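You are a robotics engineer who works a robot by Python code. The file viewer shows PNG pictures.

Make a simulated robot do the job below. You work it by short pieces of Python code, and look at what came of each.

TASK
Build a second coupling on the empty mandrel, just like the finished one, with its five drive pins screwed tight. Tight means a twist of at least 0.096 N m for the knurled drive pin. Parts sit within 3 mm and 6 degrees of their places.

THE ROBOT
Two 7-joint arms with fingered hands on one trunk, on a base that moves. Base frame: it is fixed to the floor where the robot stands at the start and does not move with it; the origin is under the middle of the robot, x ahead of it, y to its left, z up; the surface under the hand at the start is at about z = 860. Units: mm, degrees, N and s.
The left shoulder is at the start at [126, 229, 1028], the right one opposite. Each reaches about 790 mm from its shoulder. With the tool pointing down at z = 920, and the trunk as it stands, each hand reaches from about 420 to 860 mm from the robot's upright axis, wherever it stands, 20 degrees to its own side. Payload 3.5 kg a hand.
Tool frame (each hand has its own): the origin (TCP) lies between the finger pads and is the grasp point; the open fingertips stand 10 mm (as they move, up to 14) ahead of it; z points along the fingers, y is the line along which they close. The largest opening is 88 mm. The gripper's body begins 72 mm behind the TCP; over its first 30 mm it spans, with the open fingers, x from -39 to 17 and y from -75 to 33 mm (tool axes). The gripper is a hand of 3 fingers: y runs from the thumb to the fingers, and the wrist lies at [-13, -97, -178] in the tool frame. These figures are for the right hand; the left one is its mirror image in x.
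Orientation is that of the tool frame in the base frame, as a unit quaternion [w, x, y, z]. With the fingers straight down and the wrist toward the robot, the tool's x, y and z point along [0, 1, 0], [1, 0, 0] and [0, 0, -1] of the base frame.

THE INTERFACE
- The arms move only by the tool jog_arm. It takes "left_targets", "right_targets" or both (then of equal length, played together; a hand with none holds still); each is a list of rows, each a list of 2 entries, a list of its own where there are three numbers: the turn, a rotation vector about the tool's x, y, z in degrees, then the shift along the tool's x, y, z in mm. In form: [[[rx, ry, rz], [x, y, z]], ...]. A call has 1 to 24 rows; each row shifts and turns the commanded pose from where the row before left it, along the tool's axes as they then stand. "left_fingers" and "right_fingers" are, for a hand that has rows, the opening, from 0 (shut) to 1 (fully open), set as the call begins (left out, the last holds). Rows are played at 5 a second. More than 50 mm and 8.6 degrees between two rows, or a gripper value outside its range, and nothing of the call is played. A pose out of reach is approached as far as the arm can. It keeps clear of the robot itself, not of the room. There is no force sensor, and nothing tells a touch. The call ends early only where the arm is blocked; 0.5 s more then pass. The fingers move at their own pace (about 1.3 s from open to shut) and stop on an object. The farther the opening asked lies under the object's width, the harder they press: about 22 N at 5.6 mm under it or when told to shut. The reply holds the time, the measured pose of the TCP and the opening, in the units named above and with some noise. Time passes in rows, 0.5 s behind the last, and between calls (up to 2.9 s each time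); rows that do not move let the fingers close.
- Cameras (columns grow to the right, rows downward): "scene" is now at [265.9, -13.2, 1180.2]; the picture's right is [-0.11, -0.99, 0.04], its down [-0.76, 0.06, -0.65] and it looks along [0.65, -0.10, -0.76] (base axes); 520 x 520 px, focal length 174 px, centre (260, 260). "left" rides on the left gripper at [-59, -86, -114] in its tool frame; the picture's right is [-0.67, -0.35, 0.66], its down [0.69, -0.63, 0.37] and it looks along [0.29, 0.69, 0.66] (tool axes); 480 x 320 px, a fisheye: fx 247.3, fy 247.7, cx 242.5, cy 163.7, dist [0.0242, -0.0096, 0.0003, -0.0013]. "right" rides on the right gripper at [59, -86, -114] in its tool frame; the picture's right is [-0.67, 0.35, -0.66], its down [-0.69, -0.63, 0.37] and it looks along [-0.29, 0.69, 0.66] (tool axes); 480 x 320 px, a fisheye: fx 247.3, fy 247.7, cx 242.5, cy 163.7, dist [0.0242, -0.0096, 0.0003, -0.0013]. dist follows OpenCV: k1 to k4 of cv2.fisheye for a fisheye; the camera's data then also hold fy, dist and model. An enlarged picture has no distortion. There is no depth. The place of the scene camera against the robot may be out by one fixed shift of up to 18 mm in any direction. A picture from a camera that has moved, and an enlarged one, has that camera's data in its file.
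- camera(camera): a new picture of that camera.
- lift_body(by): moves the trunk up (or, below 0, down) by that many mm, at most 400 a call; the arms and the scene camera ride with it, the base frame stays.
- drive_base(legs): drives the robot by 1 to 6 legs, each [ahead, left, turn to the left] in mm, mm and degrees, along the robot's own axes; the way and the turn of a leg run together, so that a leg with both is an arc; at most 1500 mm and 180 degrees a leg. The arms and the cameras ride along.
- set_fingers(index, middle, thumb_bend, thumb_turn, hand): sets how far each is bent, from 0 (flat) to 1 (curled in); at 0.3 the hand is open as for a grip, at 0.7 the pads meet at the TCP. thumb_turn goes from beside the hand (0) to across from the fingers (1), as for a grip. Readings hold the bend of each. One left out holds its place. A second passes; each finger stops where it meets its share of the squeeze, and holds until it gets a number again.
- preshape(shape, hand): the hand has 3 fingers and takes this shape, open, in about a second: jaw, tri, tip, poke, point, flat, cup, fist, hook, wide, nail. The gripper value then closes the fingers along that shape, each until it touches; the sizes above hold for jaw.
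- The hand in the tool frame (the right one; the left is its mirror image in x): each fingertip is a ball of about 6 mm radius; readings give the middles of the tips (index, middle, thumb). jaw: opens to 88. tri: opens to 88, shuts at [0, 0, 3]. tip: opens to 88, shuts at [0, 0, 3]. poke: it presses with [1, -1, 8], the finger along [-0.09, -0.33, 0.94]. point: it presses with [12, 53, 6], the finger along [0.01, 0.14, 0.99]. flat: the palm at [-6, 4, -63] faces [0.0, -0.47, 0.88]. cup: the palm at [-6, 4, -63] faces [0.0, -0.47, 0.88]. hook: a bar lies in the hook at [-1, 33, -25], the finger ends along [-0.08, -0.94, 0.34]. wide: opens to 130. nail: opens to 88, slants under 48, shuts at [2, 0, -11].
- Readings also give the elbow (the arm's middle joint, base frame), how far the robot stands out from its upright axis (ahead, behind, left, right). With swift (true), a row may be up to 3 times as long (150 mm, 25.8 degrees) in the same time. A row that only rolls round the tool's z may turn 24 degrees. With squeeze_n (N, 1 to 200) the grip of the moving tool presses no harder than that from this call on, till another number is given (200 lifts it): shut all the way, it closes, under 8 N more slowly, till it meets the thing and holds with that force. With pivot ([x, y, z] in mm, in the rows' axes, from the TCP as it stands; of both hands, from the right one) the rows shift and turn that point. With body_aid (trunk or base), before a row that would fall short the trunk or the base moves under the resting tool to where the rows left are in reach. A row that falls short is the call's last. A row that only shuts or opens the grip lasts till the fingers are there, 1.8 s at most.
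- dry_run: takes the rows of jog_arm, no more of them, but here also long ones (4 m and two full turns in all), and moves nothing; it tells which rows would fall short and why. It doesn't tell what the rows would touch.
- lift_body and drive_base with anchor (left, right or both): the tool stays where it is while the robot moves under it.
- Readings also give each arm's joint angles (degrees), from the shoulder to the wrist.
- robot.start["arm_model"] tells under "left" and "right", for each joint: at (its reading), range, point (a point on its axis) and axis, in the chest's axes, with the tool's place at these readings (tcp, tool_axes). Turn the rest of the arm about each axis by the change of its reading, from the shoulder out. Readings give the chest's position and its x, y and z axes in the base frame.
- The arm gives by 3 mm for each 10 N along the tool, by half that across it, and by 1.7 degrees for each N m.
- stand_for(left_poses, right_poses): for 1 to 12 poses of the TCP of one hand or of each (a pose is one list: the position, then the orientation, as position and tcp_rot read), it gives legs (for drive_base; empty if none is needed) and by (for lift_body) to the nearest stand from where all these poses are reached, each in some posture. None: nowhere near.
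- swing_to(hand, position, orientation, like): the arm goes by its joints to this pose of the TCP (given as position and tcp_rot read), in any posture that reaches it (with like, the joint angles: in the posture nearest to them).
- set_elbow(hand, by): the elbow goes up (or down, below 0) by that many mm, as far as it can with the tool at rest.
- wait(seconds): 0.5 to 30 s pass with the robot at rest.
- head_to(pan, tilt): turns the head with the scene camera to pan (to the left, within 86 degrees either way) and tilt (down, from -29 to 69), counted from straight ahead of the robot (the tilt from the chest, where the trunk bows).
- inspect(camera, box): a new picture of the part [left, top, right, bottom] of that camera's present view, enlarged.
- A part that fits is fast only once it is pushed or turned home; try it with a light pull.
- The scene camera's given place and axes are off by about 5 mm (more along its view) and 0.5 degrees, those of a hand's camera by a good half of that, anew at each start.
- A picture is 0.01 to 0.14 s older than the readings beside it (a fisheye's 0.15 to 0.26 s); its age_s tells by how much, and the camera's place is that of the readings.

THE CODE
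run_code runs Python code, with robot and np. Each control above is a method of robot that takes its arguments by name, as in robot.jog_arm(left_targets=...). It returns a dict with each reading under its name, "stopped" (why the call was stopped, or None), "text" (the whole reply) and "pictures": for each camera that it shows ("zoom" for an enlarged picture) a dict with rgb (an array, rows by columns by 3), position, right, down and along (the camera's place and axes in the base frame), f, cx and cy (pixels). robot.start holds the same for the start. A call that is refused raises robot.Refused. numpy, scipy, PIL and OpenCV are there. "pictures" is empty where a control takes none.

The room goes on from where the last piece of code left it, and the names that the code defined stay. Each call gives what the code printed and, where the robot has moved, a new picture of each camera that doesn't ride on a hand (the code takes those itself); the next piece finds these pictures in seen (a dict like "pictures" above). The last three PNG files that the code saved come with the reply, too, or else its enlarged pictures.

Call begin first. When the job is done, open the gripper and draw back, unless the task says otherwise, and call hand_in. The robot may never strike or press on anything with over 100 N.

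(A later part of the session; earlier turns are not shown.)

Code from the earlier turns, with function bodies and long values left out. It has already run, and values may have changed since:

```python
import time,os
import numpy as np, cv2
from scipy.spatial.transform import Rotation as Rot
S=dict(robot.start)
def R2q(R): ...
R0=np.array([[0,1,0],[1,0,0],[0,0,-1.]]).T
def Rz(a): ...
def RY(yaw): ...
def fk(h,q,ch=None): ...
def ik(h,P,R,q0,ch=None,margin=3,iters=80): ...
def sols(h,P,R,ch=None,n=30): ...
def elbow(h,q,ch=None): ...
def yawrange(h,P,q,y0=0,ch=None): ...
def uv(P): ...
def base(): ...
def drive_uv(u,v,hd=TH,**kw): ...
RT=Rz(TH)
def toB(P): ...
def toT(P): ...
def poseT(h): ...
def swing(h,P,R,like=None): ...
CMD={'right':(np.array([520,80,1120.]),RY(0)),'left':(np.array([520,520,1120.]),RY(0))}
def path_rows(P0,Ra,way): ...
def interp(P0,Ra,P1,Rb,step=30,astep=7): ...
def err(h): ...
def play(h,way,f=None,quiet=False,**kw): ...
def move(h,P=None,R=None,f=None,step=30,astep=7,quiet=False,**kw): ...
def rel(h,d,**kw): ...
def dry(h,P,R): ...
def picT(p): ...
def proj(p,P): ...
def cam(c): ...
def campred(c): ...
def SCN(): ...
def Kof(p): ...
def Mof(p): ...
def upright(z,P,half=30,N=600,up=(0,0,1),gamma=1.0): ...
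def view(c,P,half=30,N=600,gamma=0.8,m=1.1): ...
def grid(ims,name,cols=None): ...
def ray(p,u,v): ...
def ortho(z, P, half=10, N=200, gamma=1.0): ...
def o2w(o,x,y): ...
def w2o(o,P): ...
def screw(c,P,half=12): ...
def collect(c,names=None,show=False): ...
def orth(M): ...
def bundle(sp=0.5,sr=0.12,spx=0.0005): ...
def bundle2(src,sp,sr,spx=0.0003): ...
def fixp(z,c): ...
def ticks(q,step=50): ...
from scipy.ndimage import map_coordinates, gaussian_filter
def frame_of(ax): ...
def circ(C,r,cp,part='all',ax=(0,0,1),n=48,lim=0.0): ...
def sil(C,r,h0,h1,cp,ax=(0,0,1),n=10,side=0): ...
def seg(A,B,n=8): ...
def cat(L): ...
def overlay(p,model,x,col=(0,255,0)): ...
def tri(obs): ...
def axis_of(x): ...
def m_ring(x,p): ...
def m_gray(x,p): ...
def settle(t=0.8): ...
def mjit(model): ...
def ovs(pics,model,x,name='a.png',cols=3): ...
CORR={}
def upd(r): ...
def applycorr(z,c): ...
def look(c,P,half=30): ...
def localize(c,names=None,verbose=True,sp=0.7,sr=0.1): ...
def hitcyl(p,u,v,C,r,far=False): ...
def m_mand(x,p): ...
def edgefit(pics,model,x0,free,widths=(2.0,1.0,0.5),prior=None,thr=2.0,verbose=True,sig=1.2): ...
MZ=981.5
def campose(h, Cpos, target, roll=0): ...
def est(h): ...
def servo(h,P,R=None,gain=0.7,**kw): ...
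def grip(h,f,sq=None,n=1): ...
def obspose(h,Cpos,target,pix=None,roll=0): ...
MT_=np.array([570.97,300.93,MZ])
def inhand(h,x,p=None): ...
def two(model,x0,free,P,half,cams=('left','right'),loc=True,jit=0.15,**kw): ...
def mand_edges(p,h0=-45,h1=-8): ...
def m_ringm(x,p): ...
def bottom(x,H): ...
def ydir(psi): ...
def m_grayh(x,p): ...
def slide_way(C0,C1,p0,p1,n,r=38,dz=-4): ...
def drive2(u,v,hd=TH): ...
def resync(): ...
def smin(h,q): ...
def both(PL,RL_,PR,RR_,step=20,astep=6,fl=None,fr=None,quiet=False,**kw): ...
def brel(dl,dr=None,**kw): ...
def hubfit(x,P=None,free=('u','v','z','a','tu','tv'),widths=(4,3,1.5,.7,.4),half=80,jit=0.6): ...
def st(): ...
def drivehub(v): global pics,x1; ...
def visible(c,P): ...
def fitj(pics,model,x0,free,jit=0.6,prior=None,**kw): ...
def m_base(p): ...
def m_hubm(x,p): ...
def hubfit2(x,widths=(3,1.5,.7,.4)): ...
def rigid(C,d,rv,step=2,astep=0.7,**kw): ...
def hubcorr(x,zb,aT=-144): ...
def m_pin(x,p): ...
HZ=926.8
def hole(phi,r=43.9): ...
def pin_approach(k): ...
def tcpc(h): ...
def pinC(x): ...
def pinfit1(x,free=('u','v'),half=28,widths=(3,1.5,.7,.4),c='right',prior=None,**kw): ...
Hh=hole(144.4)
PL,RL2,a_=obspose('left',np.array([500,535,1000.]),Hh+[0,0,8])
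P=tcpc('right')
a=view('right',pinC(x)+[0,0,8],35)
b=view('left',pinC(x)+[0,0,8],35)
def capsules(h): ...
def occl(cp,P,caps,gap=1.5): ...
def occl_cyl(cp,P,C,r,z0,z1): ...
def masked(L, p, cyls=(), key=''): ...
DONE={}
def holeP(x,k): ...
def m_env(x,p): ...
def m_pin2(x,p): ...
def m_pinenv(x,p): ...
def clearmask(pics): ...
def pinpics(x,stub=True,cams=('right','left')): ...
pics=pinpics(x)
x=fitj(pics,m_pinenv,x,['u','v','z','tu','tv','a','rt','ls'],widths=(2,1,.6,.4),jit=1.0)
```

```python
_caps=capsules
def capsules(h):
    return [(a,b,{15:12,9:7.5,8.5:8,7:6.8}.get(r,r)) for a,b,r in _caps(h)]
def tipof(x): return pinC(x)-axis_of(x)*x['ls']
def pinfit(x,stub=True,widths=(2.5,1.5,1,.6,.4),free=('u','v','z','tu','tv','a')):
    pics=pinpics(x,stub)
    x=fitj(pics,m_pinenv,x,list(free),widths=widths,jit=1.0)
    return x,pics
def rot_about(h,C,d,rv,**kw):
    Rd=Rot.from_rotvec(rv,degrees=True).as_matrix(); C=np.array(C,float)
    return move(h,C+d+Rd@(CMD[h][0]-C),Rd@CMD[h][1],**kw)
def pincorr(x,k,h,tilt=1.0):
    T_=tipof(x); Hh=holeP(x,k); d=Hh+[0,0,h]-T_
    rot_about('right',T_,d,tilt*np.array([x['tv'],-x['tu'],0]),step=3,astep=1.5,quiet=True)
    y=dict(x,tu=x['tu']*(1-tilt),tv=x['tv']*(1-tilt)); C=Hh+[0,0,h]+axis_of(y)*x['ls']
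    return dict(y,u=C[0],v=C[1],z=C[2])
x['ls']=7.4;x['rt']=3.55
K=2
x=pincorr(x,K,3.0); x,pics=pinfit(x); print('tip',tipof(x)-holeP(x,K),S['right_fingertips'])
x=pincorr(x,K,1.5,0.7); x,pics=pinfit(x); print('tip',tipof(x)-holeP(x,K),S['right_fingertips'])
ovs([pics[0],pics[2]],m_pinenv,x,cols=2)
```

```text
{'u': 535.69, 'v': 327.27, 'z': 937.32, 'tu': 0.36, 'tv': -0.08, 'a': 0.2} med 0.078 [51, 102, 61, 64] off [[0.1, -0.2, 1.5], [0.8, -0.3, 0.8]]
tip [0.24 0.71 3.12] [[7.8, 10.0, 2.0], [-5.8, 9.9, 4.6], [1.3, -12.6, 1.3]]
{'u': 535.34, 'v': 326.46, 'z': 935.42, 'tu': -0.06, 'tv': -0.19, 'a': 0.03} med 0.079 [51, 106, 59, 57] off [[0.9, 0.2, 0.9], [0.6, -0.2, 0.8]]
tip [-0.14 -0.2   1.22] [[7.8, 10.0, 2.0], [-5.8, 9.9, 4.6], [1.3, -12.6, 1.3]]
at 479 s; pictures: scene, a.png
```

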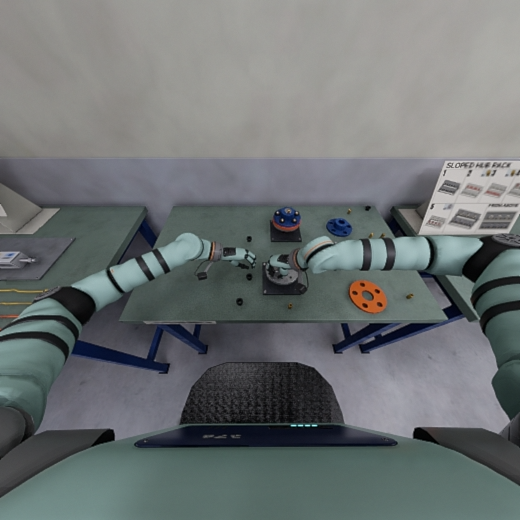

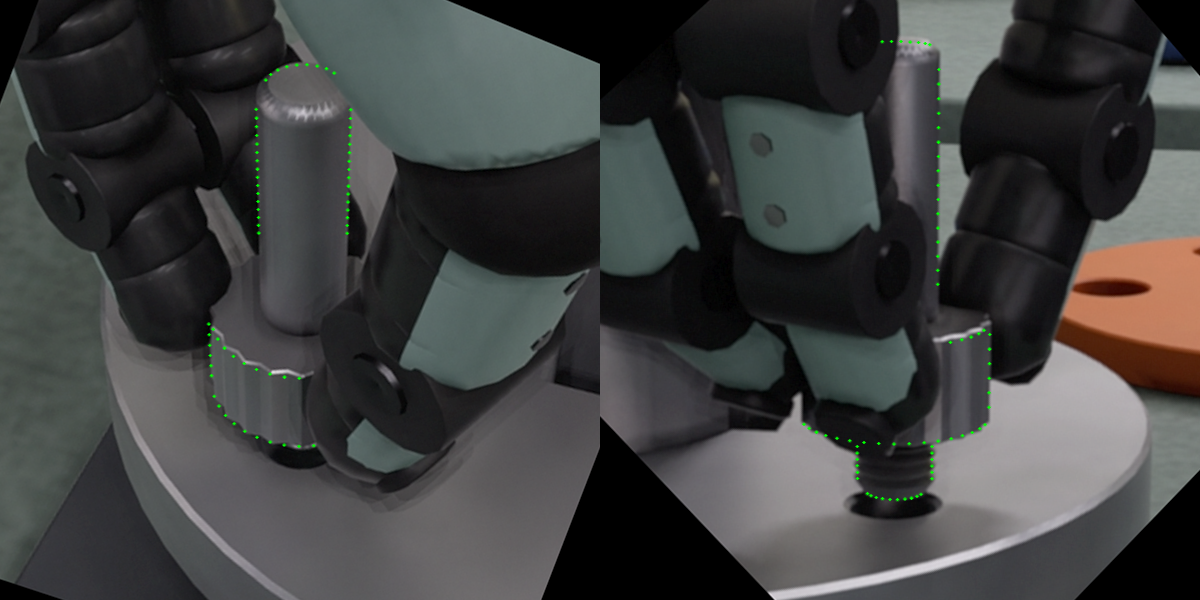

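```python
for dz in(2.5,1.5):
    rel('right',[0,0,-dz],step=0.8,quiet=True)
    x,pics=pinfit(dict(x,z=x['z']-dz*0.8),stub=False); print('tip',tipof(x)-holeP(x,K),'tcp-pin',tcpc('right')+[-x['right_a'],-x['right_b'],-x['right_c']]-pinC(x),S['right_fingertips'])
ovs([pics[0],pics[2]],m_pinenv,x,cols=2)
```

```text
{'u': 535.1, 'v': 326.14, 'z': 932.5, 'tu': 0.43, 'tv': 0.1, 'a': 0.68} med 0.076 [54, 95, 37, 55] off [[0.7, 0.4, 0.4], [0.7, -0.3, 0.9]]
tip [-0.14 -0.15 -1.7 ] tcp-pin [ 1.01 -0.03 10.37] [[7.3, 10.1, 3.8], [-5.8, 9.9, 4.6], [1.3, -12.6, 1.3]]
{'u': 535.13, 'v': 326.18, 'z': 932.38, 'tu': 0.36, 'tv': 0.11, 'a': 0.65} med 0.07 [55, 96, 36, 58] off [[0.8, 0.4, 0.5], [0.7, -0.2, 0.9]]
tip [-0.12 -0.13 -1.82] tcp-pin [ 0.97  0.18 10.23] [[7.3, 10.1, 3.8], [-5.8, 9.9, 4.6], [1.3, -12.6, 1.3]]
at 482 s; pictures: scene, a.png
```

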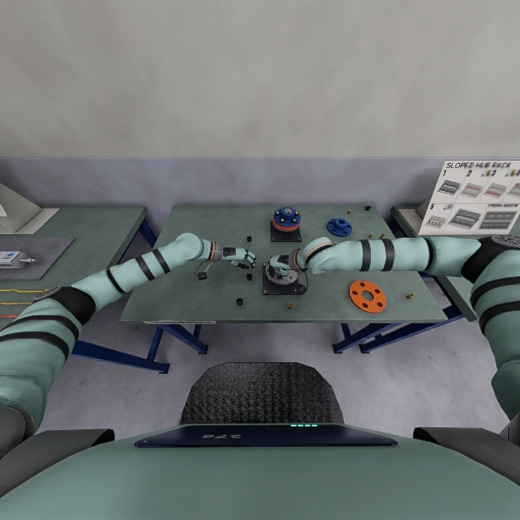

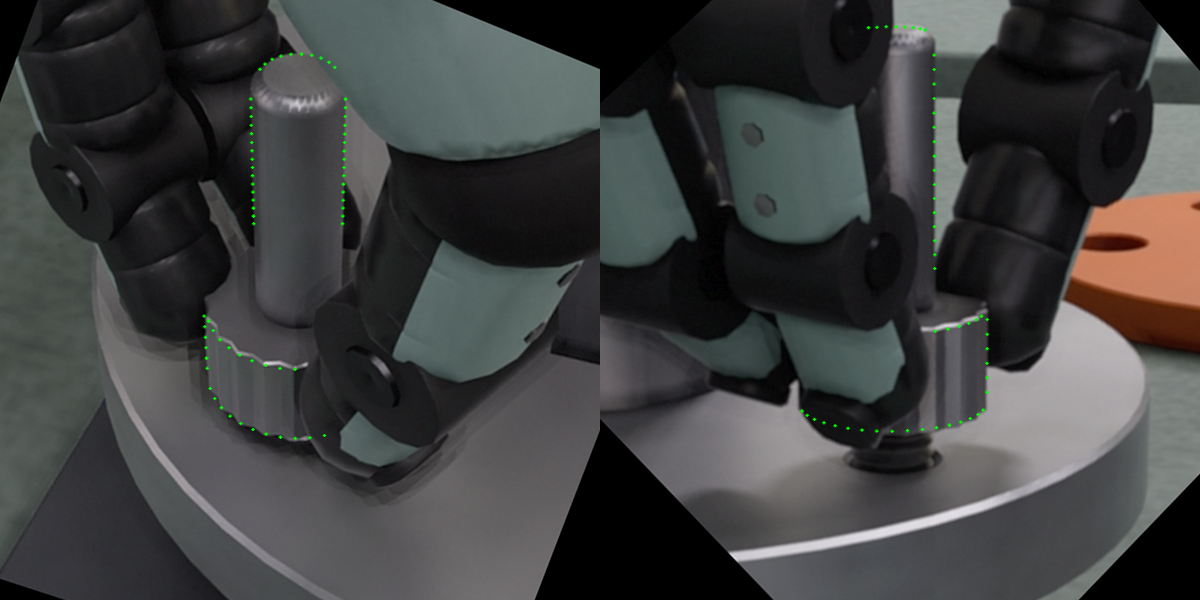

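```python
def clearance(h,P,R,tips,cyls):
    Ssave={k:S[k] for k in(h+'_position',h+'_tcp_rot',h+'_fingertips')}
    S[h+'_position']=toB(P);S[h+'_tcp_rot']=R2q(RT@R);S[h+'_fingertips']=tips
    caps=capsules(h); S.update(Ssave); best=1e9
    for A,B,r in caps:
        for Q in np.linspace(A,B,10):
            for C,rc,z0,z1 in cyls:
                dh=max(np.linalg.norm((Q-C)[:2])-rc,0); dv=max(Q[2]-z1,z0-Q[2],0); best=min(best,np.hypot(dh,dv)-r)
    return best
closed=[[7.4,10.2,3],[-7.4,10.2,3],[0,-13.5,2.5]]; opened=[[7.4,19,3],[-7.4,19,3],[0,-20,2.5]]
Hh=holeP(x,K)
for ps in(-10,0,10,20,30,90,100,110,120):
    print(ps,[round(clearance('right',Hh+[0,0,9.5],RY(ps),t,[(MT_,15,HZ,MZ)]),1) for t in(closed,opened)])
print(Rot.from_matrix(CMD['right'][1]@R0.T).as_rotvec(degrees=True))
```

```text
-10 [np.float64(-7.7), np.float64(-8.0)]
0 [np.float64(-5.3), np.float64(-7.3)]
10 [np.float64(-1.4), np.float64(-1.6)]
20 [np.float64(3.3), np.float64(4.2)]
30 [np.float64(8.1), np.float64(9.4)]
90 [np.float64(9.0), np.float64(8.8)]
100 [np.float64(4.8), np.float64(4.1)]
110 [np.float64(0.8), np.float64(-0.5)]
120 [np.float64(-2.8), np.float64(-4.8)]
[-0.86 -3.19 53.99]
at 482 s; pictures: none, as the robot has not moved
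```

```python
def yawof(h):
    y=CMD[h][1][:,1]; return np.degrees(np.arctan2(y[1],y[0]))
def turn(h,C,da,dz=0,astep=7,**kw):
    n=max(1,int(np.ceil(abs(da)/astep))); P0,Ra=CMD[h]; C=np.array(C,float)
    return play(h,[(C+Rz(da*k/n)@(P0-C)+[0,0,dz*k/n],Rz(da*k/n)@Ra) for k in range(1,n+1)],quiet=True,**kw)
off=pinC(x)-(tcpc('right')+[-x['right_a'],-x['right_b'],-x['right_c']]); Cc=CMD['right'][0]+off; print(off)
turn('right',Cc,100-yawof('right'),astep=5)
x,pics=pinfit(x,stub=False); print('tip',tipof(x)-holeP(x,K),S['right_fingertips']); i1=[overlay(p,mjit(m_pinenv),x) for p in(pics[0],pics[2],pics[3])]
turn('right',Cc,-81,dz=-0.3,astep=5)
x,pics=pinfit(x,stub=False); print('tip',tipof(x)-holeP(x,K),S['right_fingertips'])
grid(i1+[overlay(p,mjit(m_pinenv),x) for p in(pics[0],pics[2],pics[3])],'a.png',3)
```

```text
[ -0.97  -0.18 -10.23]
{'u': 533.51, 'v': 323.96, 'z': 932.27, 'tu': 0.33, 'tv': 0.49, 'a': 4.62} med 0.068 [65, 114, 11, 61] off [[0.0, -0.3, 1.3], [0.3, 0.1, 1.0]]
tip [-0.07  0.13 -1.93] [[7.3, 10.1, 3.8], [-6.6, 3.8, 1.5], [-5.0, -10.6, 1.7]]
{'u': 534.57, 'v': 325.8, 'z': 932.2, 'tu': 0.39, 'tv': -0.28, 'a': 1.68} med 0.092 [44, 70, 60, 56] off [[-0.4, -0.1, 0.8], [0.9, 1.2, -0.1]]
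tip [-0.23  0.18 -2.  ] [[6.7, 11.6, 3.8], [-7.8, 3.6, 2.7], [-2.5, -10.1, 2.7]]
at 490 s; pictures: scene, a.png
```

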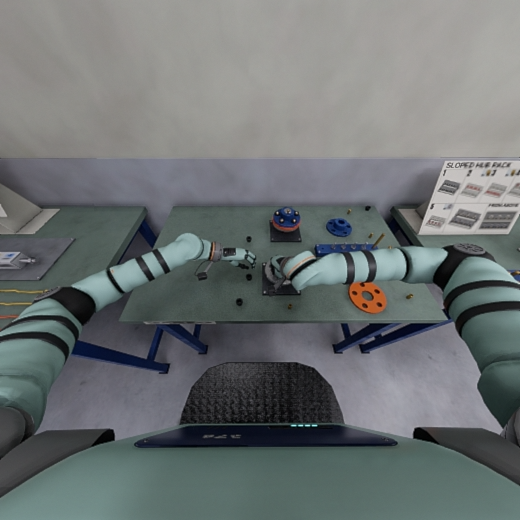

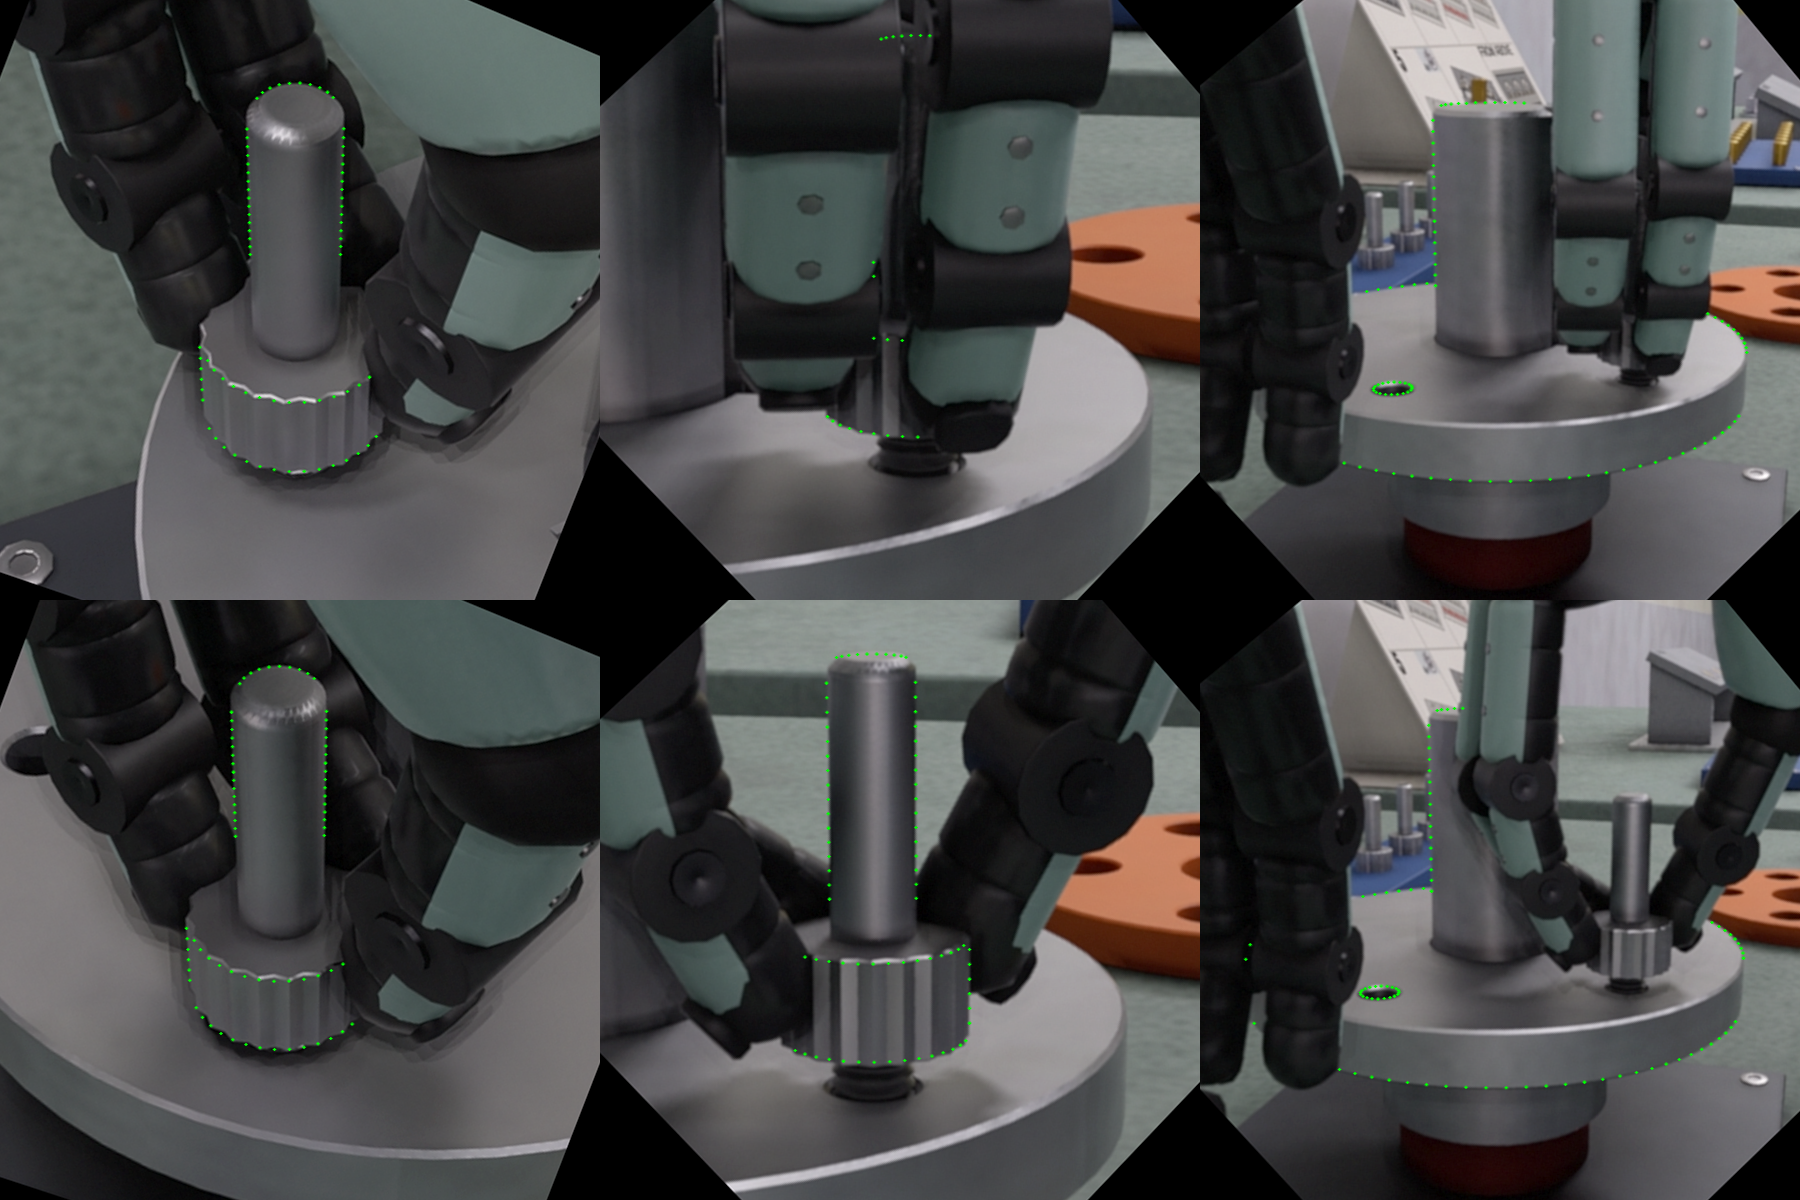

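```python
grip('right',0.3)
x,pics=pinfit(x,stub=False); print('tip',tipof(x)-holeP(x,K),S['right_fingertips'])
def pin_tool(x): return CMD['right'][1].T@(pinC(x)+[x['right_a'],x['right_b'],x['right_c']]-tcpc('right'))
print(pin_tool(x),err('right'))
grid([overlay(p,mjit(m_pinenv),x) for p in(pics[0],pics[2],pics[3])],'a.png',3)
```

```text
grip right 0.3 w 29.2 [[7.2, 19.5, 2.8], [-7.4, 19.6, 2.7], [-0.9, -20.6, 1.7]] 
{'u': 534.82, 'v': 325.66, 'z': 932.18, 'tu': 0.33, 'tv': -0.26, 'a': 1.52} med 0.085 [63, 65, 64, 52] off [[-1.8, -0.0, -0.3], [1.1, 1.2, -0.7]]
tip [-0.04 -0.06 -2.02] [[7.2, 19.5, 2.8], [-7.4, 19.6, 2.7], [-0.9, -20.6, 1.7]]
[ 1.75 -1.14 10.27] (array([0.66, 0.29, 0.47]), array([-0.06, -0.25,  0.36]))
at 492 s; pictures: scene, a.png
```

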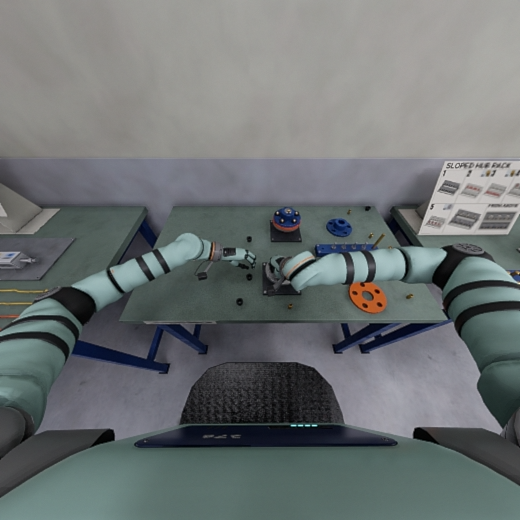

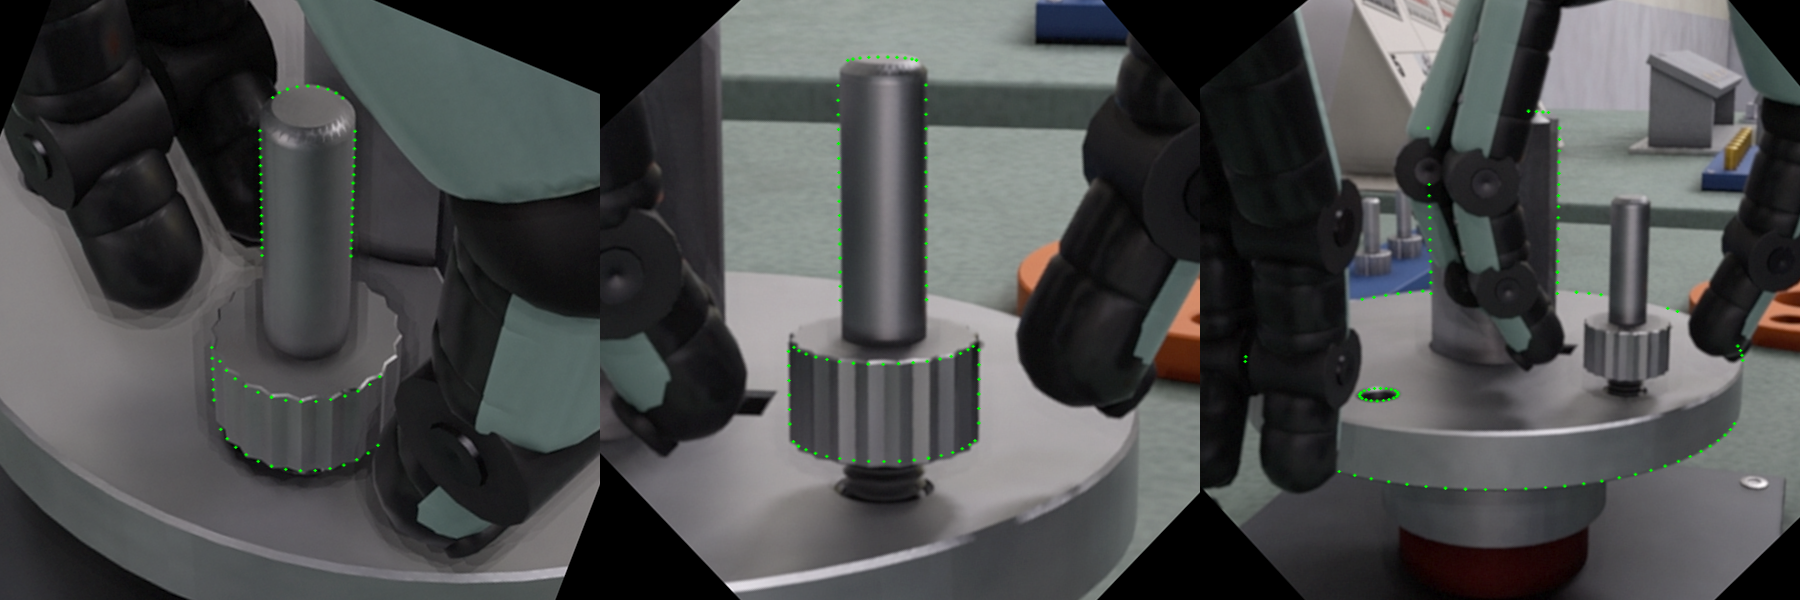

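```python
def offs(x,g): return np.array([x[g+'_a'],x[g+'_b'],x[g+'_c']])
def pinmeas(x,verbose=False,cams=('right','left')):
    # pin fixed upright in its hole: only its height and the hub's angle are free
    def mm(y,p):
        Hh=holeP(y,K); return m_pinenv(dict(y,u=Hh[0]+y['du'],v=Hh[1]+y['dv'],tu=0,tv=0,skip=K),p)
    y=dict(x,du=0,dv=0); Hh=holeP(y,K); y.update(u=Hh[0],v=Hh[1])
    pics=pinpics(y,False,cams)
    y=fitj(pics,mm,y,['z','a','du','dv'],widths=(3,2,1,.6,.4),jit=1.0,prior=dict(du=(0,.3),dv=(0,.3)),verbose=verbose)
    Hh=holeP(y,K); y.update(u=Hh[0]+y['du'],v=Hh[1]+y['dv'],tu=0,tv=0)
    y['tcp']=tcpc('right')-offs(y,'right')
    return y,pics
BIAS={}
def gz(x): return max(x['z']+7.5,HZ+9.3)
def goal(x,key): return np.array([x['u'],x['v'],gz(x)])+BIAS.get(key,np.zeros(3))
def arc_to(P,ps,astep=8,**kw):
    P0,Ra=CMD['right']; rv=Rot.from_matrix(RY(ps)@Ra.T).as_rotvec(degrees=True); n=max(1,int(np.ceil(np.linalg.norm(rv)/astep)))
    return play('right',[(P0+(P-P0)*k/n,Rot.from_rotvec(rv*k/n,degrees=True).as_matrix()@Ra) for k in range(1,n+1)],quiet=True,**kw)
def qgrip(h,f,sq=None):
    kw={} if sq is None else dict(squeeze_n=sq)
    return upd(robot.jog_arm(**{h+'_targets':[[[0,0,0],[0,0,0]]],h+'_fingers':float(f)},**kw))
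def stroke(x,hi,lo,sq=10,dz=-0.3,astep=8):
    arc_to(goal(x,'hi'),hi)
    x,_=pinmeas(x); BIAS['hi']=CMD['right'][0]-x['tcp']; e=goal(x,'hi')-CMD['right'][0]
    if np.abs(e).max()>0.5: rel('right',e,quiet=True)
    qgrip('right',0,sq); t0=S['right_fingertips']
    arc_to(goal(x,'lo')+[0,0,dz if gz(x)>HZ+9.4 else 0],lo,astep=astep); t1=S['right_fingertips']; w1=S['right_gripper_width']
    qgrip('right',0.3)
    x,pics=pinmeas(x); BIAS['lo']=CMD['right'][0]-x['tcp']
    print('gap %.2f a %.1f med %.2f'%(x['z']-HZ,x['a'],x['_rms']),x['_n'],'e',e.round(1),t0,'->',t1,'t',S['clock'])
    return x,pics
x,pics=pinmeas(x,True); BIAS['lo']=BIAS['hi']=CMD['right'][0]-x['tcp']; print(BIAS)
t=time.time()
for i in range(3): x,pics=stroke(x,100,20)
print(time.time()-t)
grid([pics[0],pics[2],pics[3]],'a.png',3)
```

```text
{'z': 932.25, 'a': 1.48, 'du': 0.02, 'dv': -0.17} med 0.085 [63, 72, 64, 49] off [[-1.8, -0.1, -0.3], [1.1, 1.1, -0.7]]
{'lo': array([-0.11, -0.7 ,  0.37]), 'hi': array([-0.11, -0.7 ,  0.37])}
gap 5.25 a 1.7 med 0.06 [71, 66, 67, 66] e [-0.2 -0.1  0.9] [[6.6, 9.8, 3.7], [-6.6, 11.7, 3.2], [0.4, -13.9, 2.1]] -> [[6.6, 9.8, 3.7], [-7.7, 10.7, 3.4], [0.5, -13.2, 2.6]] t 502.1
gap 5.09 a 0.5 med 0.07 [69, 65, 71, 66] e [ 0.2  0.1 -0.1] [[6.6, 10.9, 2.3], [-8.2, 12.6, 2.8], [0.2, -11.7, 1.7]] -> [[6.6, 10.9, 2.3], [-8.0, 11.3, 2.4], [0.2, -11.7, 1.7]] t 511.7
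gap 4.65 a 0.2 med 0.08 [64, 64, 68, 66] e [ 0.1  0.2 -0.3] [[7.9, 12.1, 2.6], [-6.6, 11.4, 3.5], [0.1, -11.3, 2.1]] -> [[7.3, 11.4, 2.6], [-8.0, 12.1, 3.2], [-1.3, -11.5, 1.7]] t 522.1
147.51234912872314
at 522 s; pictures: scene, a.png
```

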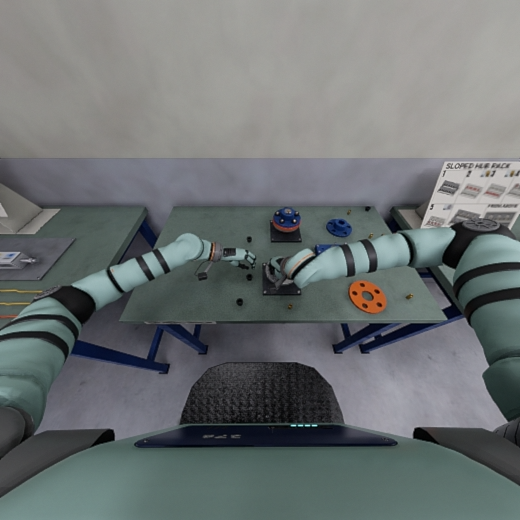

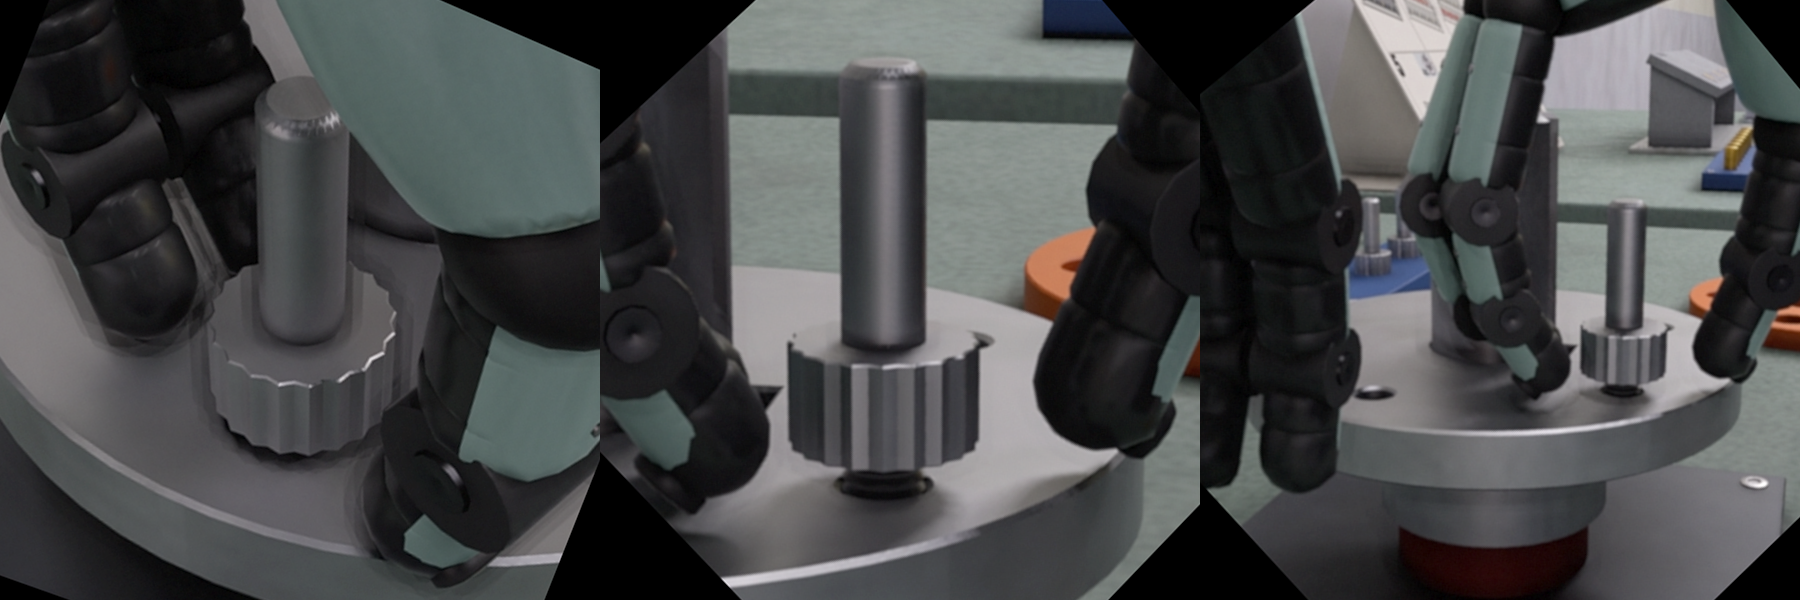

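```python
def stroke(x,hi,lo,sq=10,dz=-0.3,astep=8,mh=False,ml=True):
    arc_to(goal(x,'hi'),hi); e=np.zeros(3)
    if mh:
        x,_=pinmeas(x); BIAS['hi']=CMD['right'][0]-x['tcp']; e=goal(x,'hi')-CMD['right'][0]
        if np.abs(e).max()>0.5: rel('right',e,quiet=True)
    qgrip('right',0,sq); t0=S['right_fingertips']
    arc_to(goal(x,'lo')+[0,0,dz if gz(x)>HZ+9.4 else 0],lo,astep=astep); t1=S['right_fingertips']
    qgrip('right',0.3); pics=None
    x=dict(x,z=max(x['z']-0.27,HZ))
    if ml:
        x,pics=pinmeas(x); BIAS['lo']=CMD['right'][0]-x['tcp']
    fm=lambda t:' '.join('%.0f,%.0f'%(a[0],a[1]) for a in t)
    print('gap %.2f%s a %.1f'%(x['z']-HZ,'' if ml else '?',x['a']),x['_n'] if ml else '',e.round(1) if mh else '',fm(t0),'->',fm(t1))
    return x,pics
t=time.time()
for i in range(6):
    x,p_=stroke(x,100,20,ml=(i%2==1),mh=(i==4)); pics=p_ or pics; print(round(time.time()-t))
grid([pics[0],pics[2]],'a.png',3)
```

```text
gap 4.38? a 0.2   8,10 -8,12 -0,-14 -> 8,11 -8,11 0,-13
12
gap 4.13 a 1.5 [58, 71, 69, 50]  8,9 -7,11 0,-16 -> 8,10 -7,10 -0,-14
42
gap 3.86? a 1.5   7,10 -7,11 -0,-12 -> 9,10 -7,12 0,-11
54
gap 3.61 a 1.0 [60, 69, 68, 63]  7,10 -7,12 1,-12 -> 7,12 -8,11 1,-12
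86
gap 3.45? a 1.0  [ 0.4  0.2 -0.4] 8,10 -8,13 1,-13 -> 8,10 -7,12 0,-12
118
gap 3.16 a 1.1 [59, 66, 73, 64]  8,10 -8,11 -0,-12 -> 7,10 -7,10 -1,-14
145
at 574 s; pictures: scene, a.png
```

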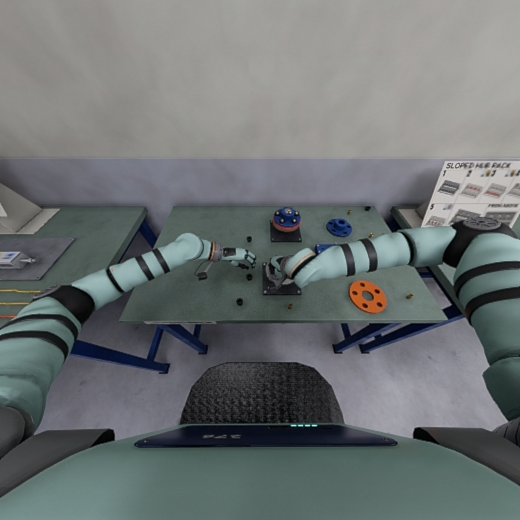

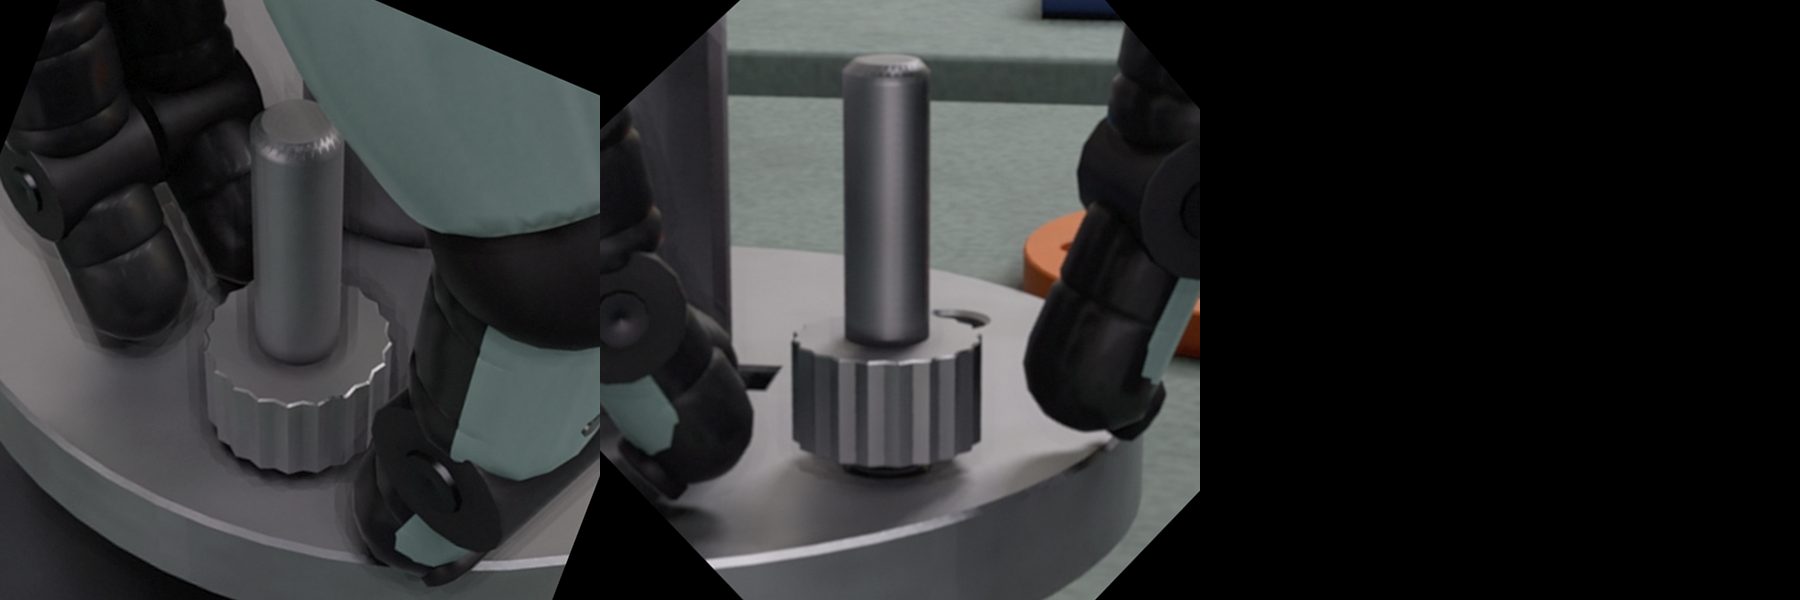

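```python
for i in range(9):
    x,p_=stroke(x,100,20,ml=(i%3==2)); pics=p_ or pics
grid([pics[0],pics[2]],'a.png',2)
```

```text
gap 2.89? a 1.1   9,10 -7,12 0,-14 -> 8,10 -8,11 0,-12
gap 2.62? a 1.1   7,11 -6,12 0,-13 -> 8,10 -6,12 -0,-12
gap 2.49 a 0.6 [71, 64, 73, 65]  7,12 -6,12 0,-13 -> 7,12 -7,11 0,-12
gap 2.22? a 0.6   7,10 -7,12 0,-13 -> 8,10 -8,11 0,-12
gap 1.95? a 0.6   7,12 -6,11 0,-12 -> 7,11 -8,10 -1,-12
gap 1.71 a -0.6 [62, 64, 72, 50]  8,11 -8,12 0,-12 -> 7,10 -8,12 0,-12
gap 1.44? a -0.6   8,12 -8,14 0,-11 -> 8,12 -8,11 1,-12
gap 1.17? a -0.6   7,11 -8,13 -0,-11 -> 7,11 -8,13 0,-11
gap 1.07 a -2.1 [61, 71, 75, 69]  8,10 -7,12 0,-12 -> 8,10 -8,12 -0,-12
at 648 s; pictures: scene, a.png
```

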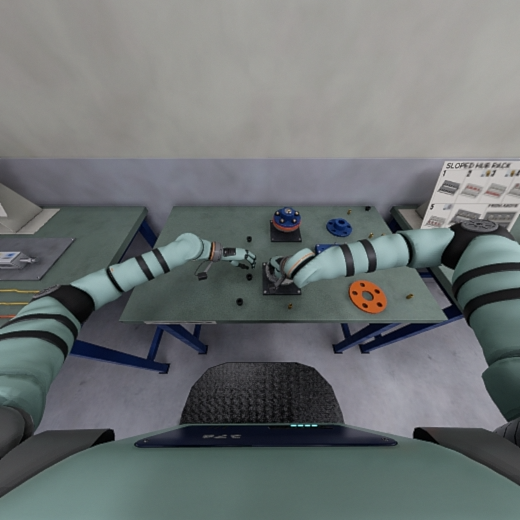

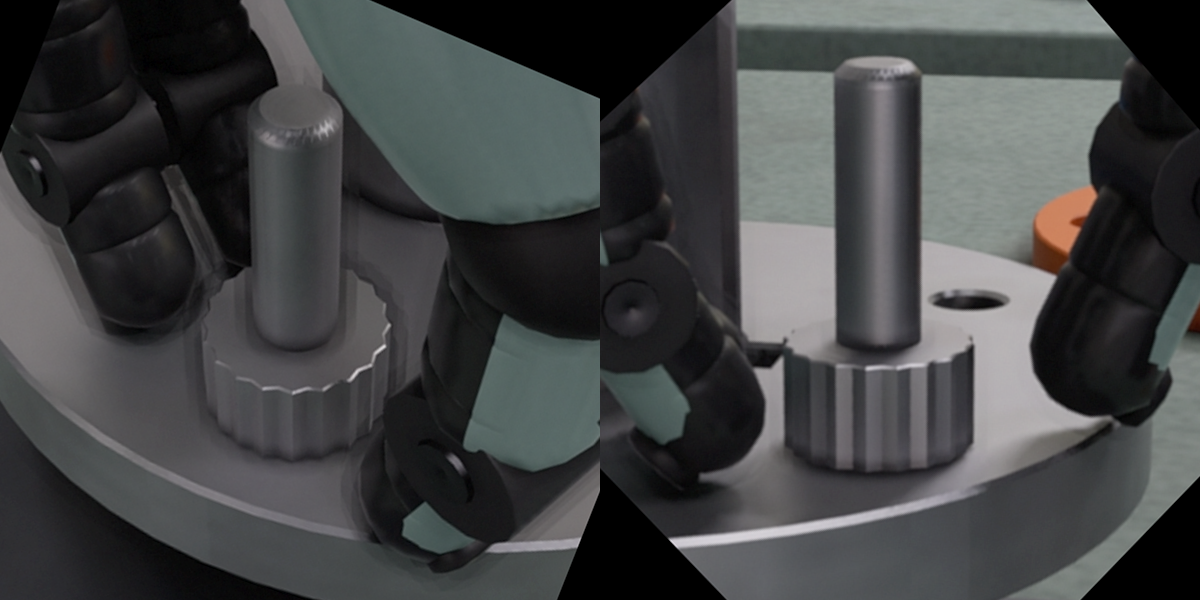

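```python
def knurl(p,x,n=None,span=(-50,50)):
    C=pinC(x)+offs(x,p['grp']); w=p['position']-C; a0=np.degrees(np.arctan2(w[1],w[0]))
    th=a0+np.linspace(span[0],span[1],201); g=p['rgb'].astype(float).mean(2); prof=0
    for hz in np.linspace(2.5,6.5,9):
        Q=C+8.7*np.c_[np.cos(np.radians(th)),np.sin(np.radians(th)),0*th]+[0,0,hz]; uv_=proj(p,Q)-0.5
        prof=prof+map_coordinates(g,[uv_[:,1],uv_[:,0]],order=1)/9
    prof=np.log(prof+5); prof=(prof-gaussian_filter(prof,20))*np.hanning(len(th))
    if n is None: return {m:round(abs((prof*np.exp(-1j*m*np.radians(th))).sum()),1) for m in range(14,28,2)}
    c=(prof*np.exp(-1j*n*np.radians(th))).sum(); return round((-np.degrees(np.angle(c))/n)%(360/n),1),round(abs(c),1)
print(knurl(pics[2],x),knurl(pics[0],x))
for i in range(5):
    x,pics=stroke(x,100,20); print('   phase',knurl(pics[2],x,20),knurl(pics[0],x,20))
grid([pics[0],pics[2]],'a.png',2)
```

```text
{14: np.float64(8.8), 16: np.float64(10.2), 18: np.float64(6.8), 20: np.float64(3.7), 22: np.float64(7.6), 24: np.float64(8.4), 26: np.float64(5.7)} {14: np.float64(2.2), 16: np.float64(3.3), 18: np.float64(3.5), 20: np.float64(2.9), 22: np.float64(2.1), 24: np.float64(1.5), 26: np.float64(1.0)}
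gap 0.84 a -4.3 [64, 67, 80, 66]  7,12 -7,12 0,-11 -> 7,8 -8,13 4,-11
   phase (np.float64(9.5), np.float64(4.3)) (np.float64(3.8), np.float64(3.3))
gap 0.83 a -6.8 [66, 69, 77, 59]  7,12 -7,12 -1,-13 -> 7,11 -8,11 2,-11
   phase (np.float64(5.3), np.float64(4.3)) (np.float64(17.6), np.float64(3.3))
gap 1.05 a -8.5 [54, 75, 71, 48]  7,13 -7,12 0,-13 -> 7,13 -7,11 -3,-11
   phase (np.float64(3.5), np.float64(6.8)) (np.float64(16.1), np.float64(2.9))
gap 0.90 a -9.0 [61, 81, 79, 70]  8,10 -7,13 0,-14 -> 7,5 -7,13 4,-10
   phase (np.float64(3.0), np.float64(3.6)) (np.float64(15.5), np.float64(3.1))
gap 0.92 a -10.7 [56, 81, 80, 46]  7,12 -8,11 2,-13 -> 7,8 -7,12 5,-9
   phase (np.float64(17.5), np.float64(3.5)) (np.float64(12.2), np.float64(2.6))
at 692 s; pictures: scene, a.png
```

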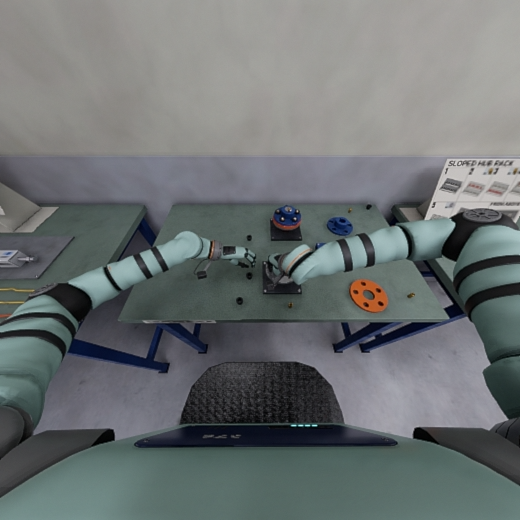

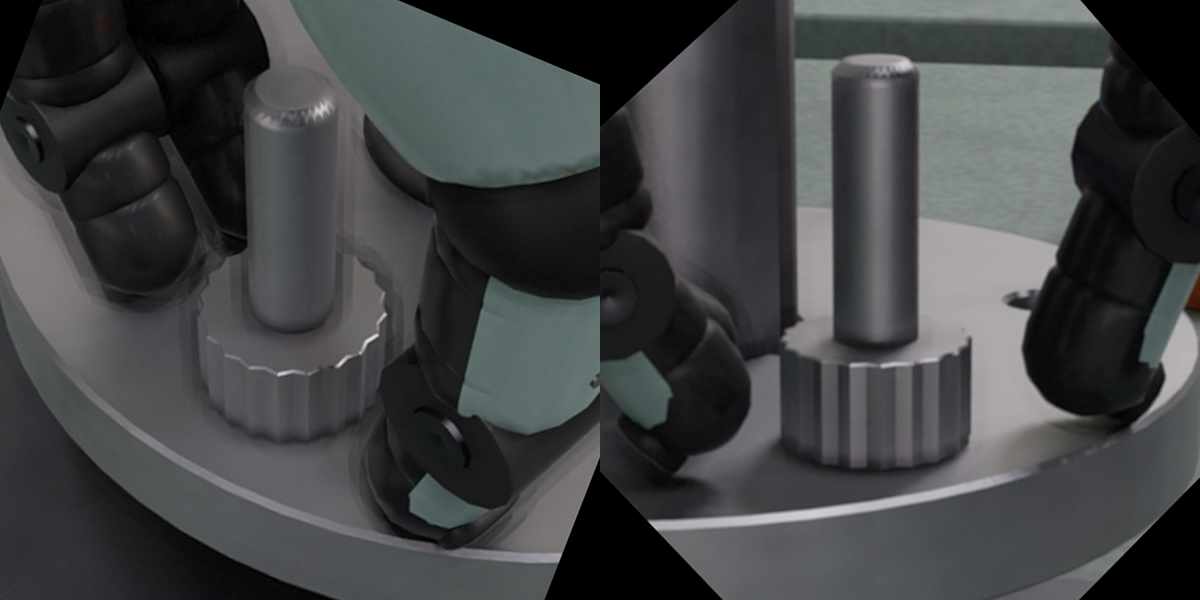

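```python
def ph(pics,x):
    out=[]
    for p in(pics[2],pics[0]):
        a,m=knurl(p,x,18); out.append((round(float((a-x['a'])%20),1),float(m)))
    return out
print(ph(pics,x))
sh=x['a']
for i in range(3):
    x,pics=stroke(x,100+sh,45+sh,sq=200,astep=5,mh=(i==0)); print('   phase rel. hub',ph(pics,x)); sh=x['a']
grid([pics[0],pics[2]],'a.png',2)
```

```text
[(3.5, 5.8), (5.3, 2.7)]
gap 0.65 a -14.7 [27, 77, 23, 39] [ 0.1  1.8 -2.2] 7,11 -7,12 1,-14 -> 10,8 -5,13 -6,-10
   phase rel. hub [(4.6, 6.4), (4.6, 5.2)]
gap 0.61 a -16.3 [60, 87, 61, 39]  8,9 -7,12 -0,-13 -> 12,10 -5,13 -2,-9
   phase rel. hub [(13.3, 6.7), (15.2, 2.4)]
gap 1.01 a -19.6 [47, 95, 42, 51]  8,8 -8,12 -0,-17 -> 12,6 -8,8 -5,-12
   phase rel. hub [(9.5, 7.5), (9.8, 5.7)]
at 720 s; pictures: scene, a.png
```

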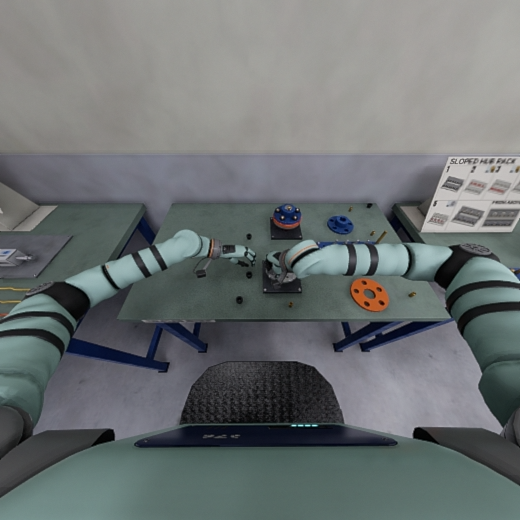

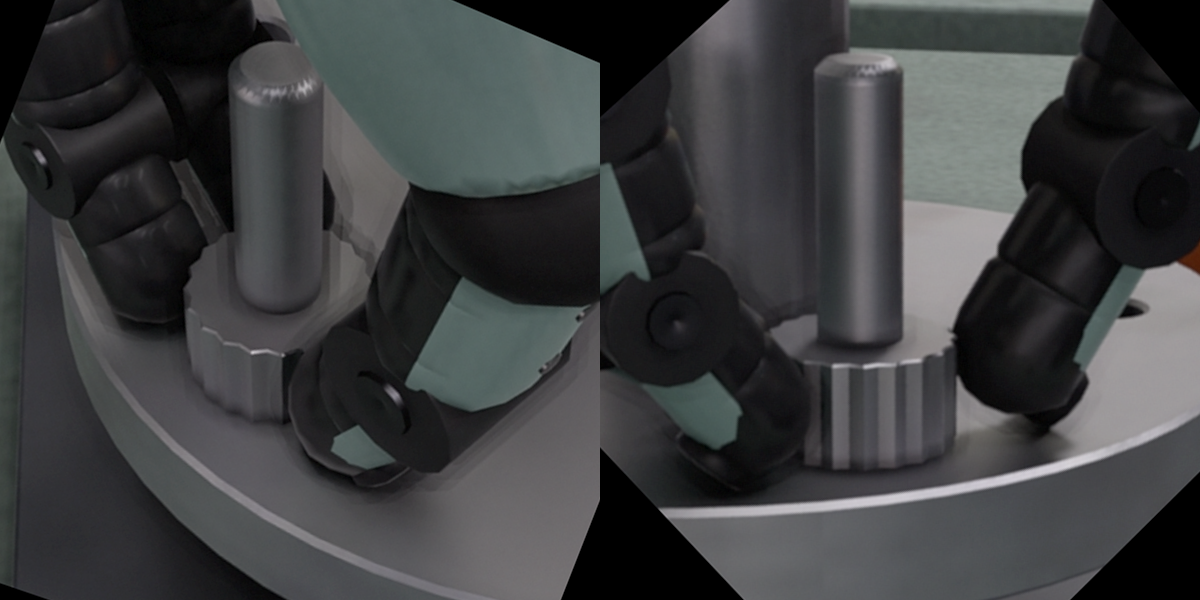

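```python
OBSL=(PL.copy(),RL2.copy())
def turnhub(x,K,target):
    # K: index of the seated pin used as handle; target: its new angle
    ph0=x['a']+72*K; ph0=(ph0-target+180)%360-180+target
    move('left',OBSL[0]+[0,60,40],quiet=True)
    qgrip('right',0.36)
    arc_to(holeP(x,K)+[0,0,10.5]+BIAS['lo'],ph0-90+5)
    qgrip('right',0,10)
    turn('right',np.array([MT_[0],MT_[1],HZ])+BIAS['lo'],target-ph0,astep=3)
    print(S['right_fingertips'])
    qgrip('right',0.38); settle(0.5); print(S['right_fingertips'])
    rel('right',[0,0,75],step=12,quiet=True)
    return dict(x,a=x['a']+target-ph0)
def envfit(x,cams=('right','left'),widths=(4,2.5,1.5,.8,.4)):
    y={'a':x['a']}; pics=[]; caps=capsules('right')+capsules('left')
    for c in cams:
        b=view(c,[MT_[0],MT_[1],HZ+12],76); b['grp']=c; b['caps']=caps; pics.append(b)
    def mm(y,p):
        L=m_env(y,p)
        for k,z in DONE.items():
            Hh=holeP(y,k); L+=masked([sil([Hh[0],Hh[1],z],4.0,20,33,p['position'],n=10)],p,[(MT_,16,HZ,MZ+1)],'p%d'%k)
        return L
    y=fitj(pics,mm,y,['a'],widths=widths,jit=1.0)
    return dict(x,a=y['a']),[overlay(p,mjit(mm),y) for p in pics]
print(S['right_fingertips'])
DONE[2]=927.5
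x=turnhub(x,2,72)
move('right',[560,230,1020],RY(10),quiet=True); move('left',*OBSL,quiet=True)
x,ims=envfit(x); grid(ims,'a.png')
```

```text
[[7.5, 18.6, 3.9], [-6.9, 18.2, 2.8], [-0.5, -20.9, 3.5]]
[[7.1, 10.2, 2.7], [-6.7, 8.5, 3.1], [0.4, -14.6, 2.0]]
[[6.7, 22.2, 3.5], [-7.4, 22.2, 3.4], [-1.6, -23.5, 3.3]]
{'a': -67.94} med 0.089 [166, 102] off [[-0.3, -0.2, 0.5], [1.7, -0.3, 0.1]]
at 736 s; pictures: scene, a.png
```

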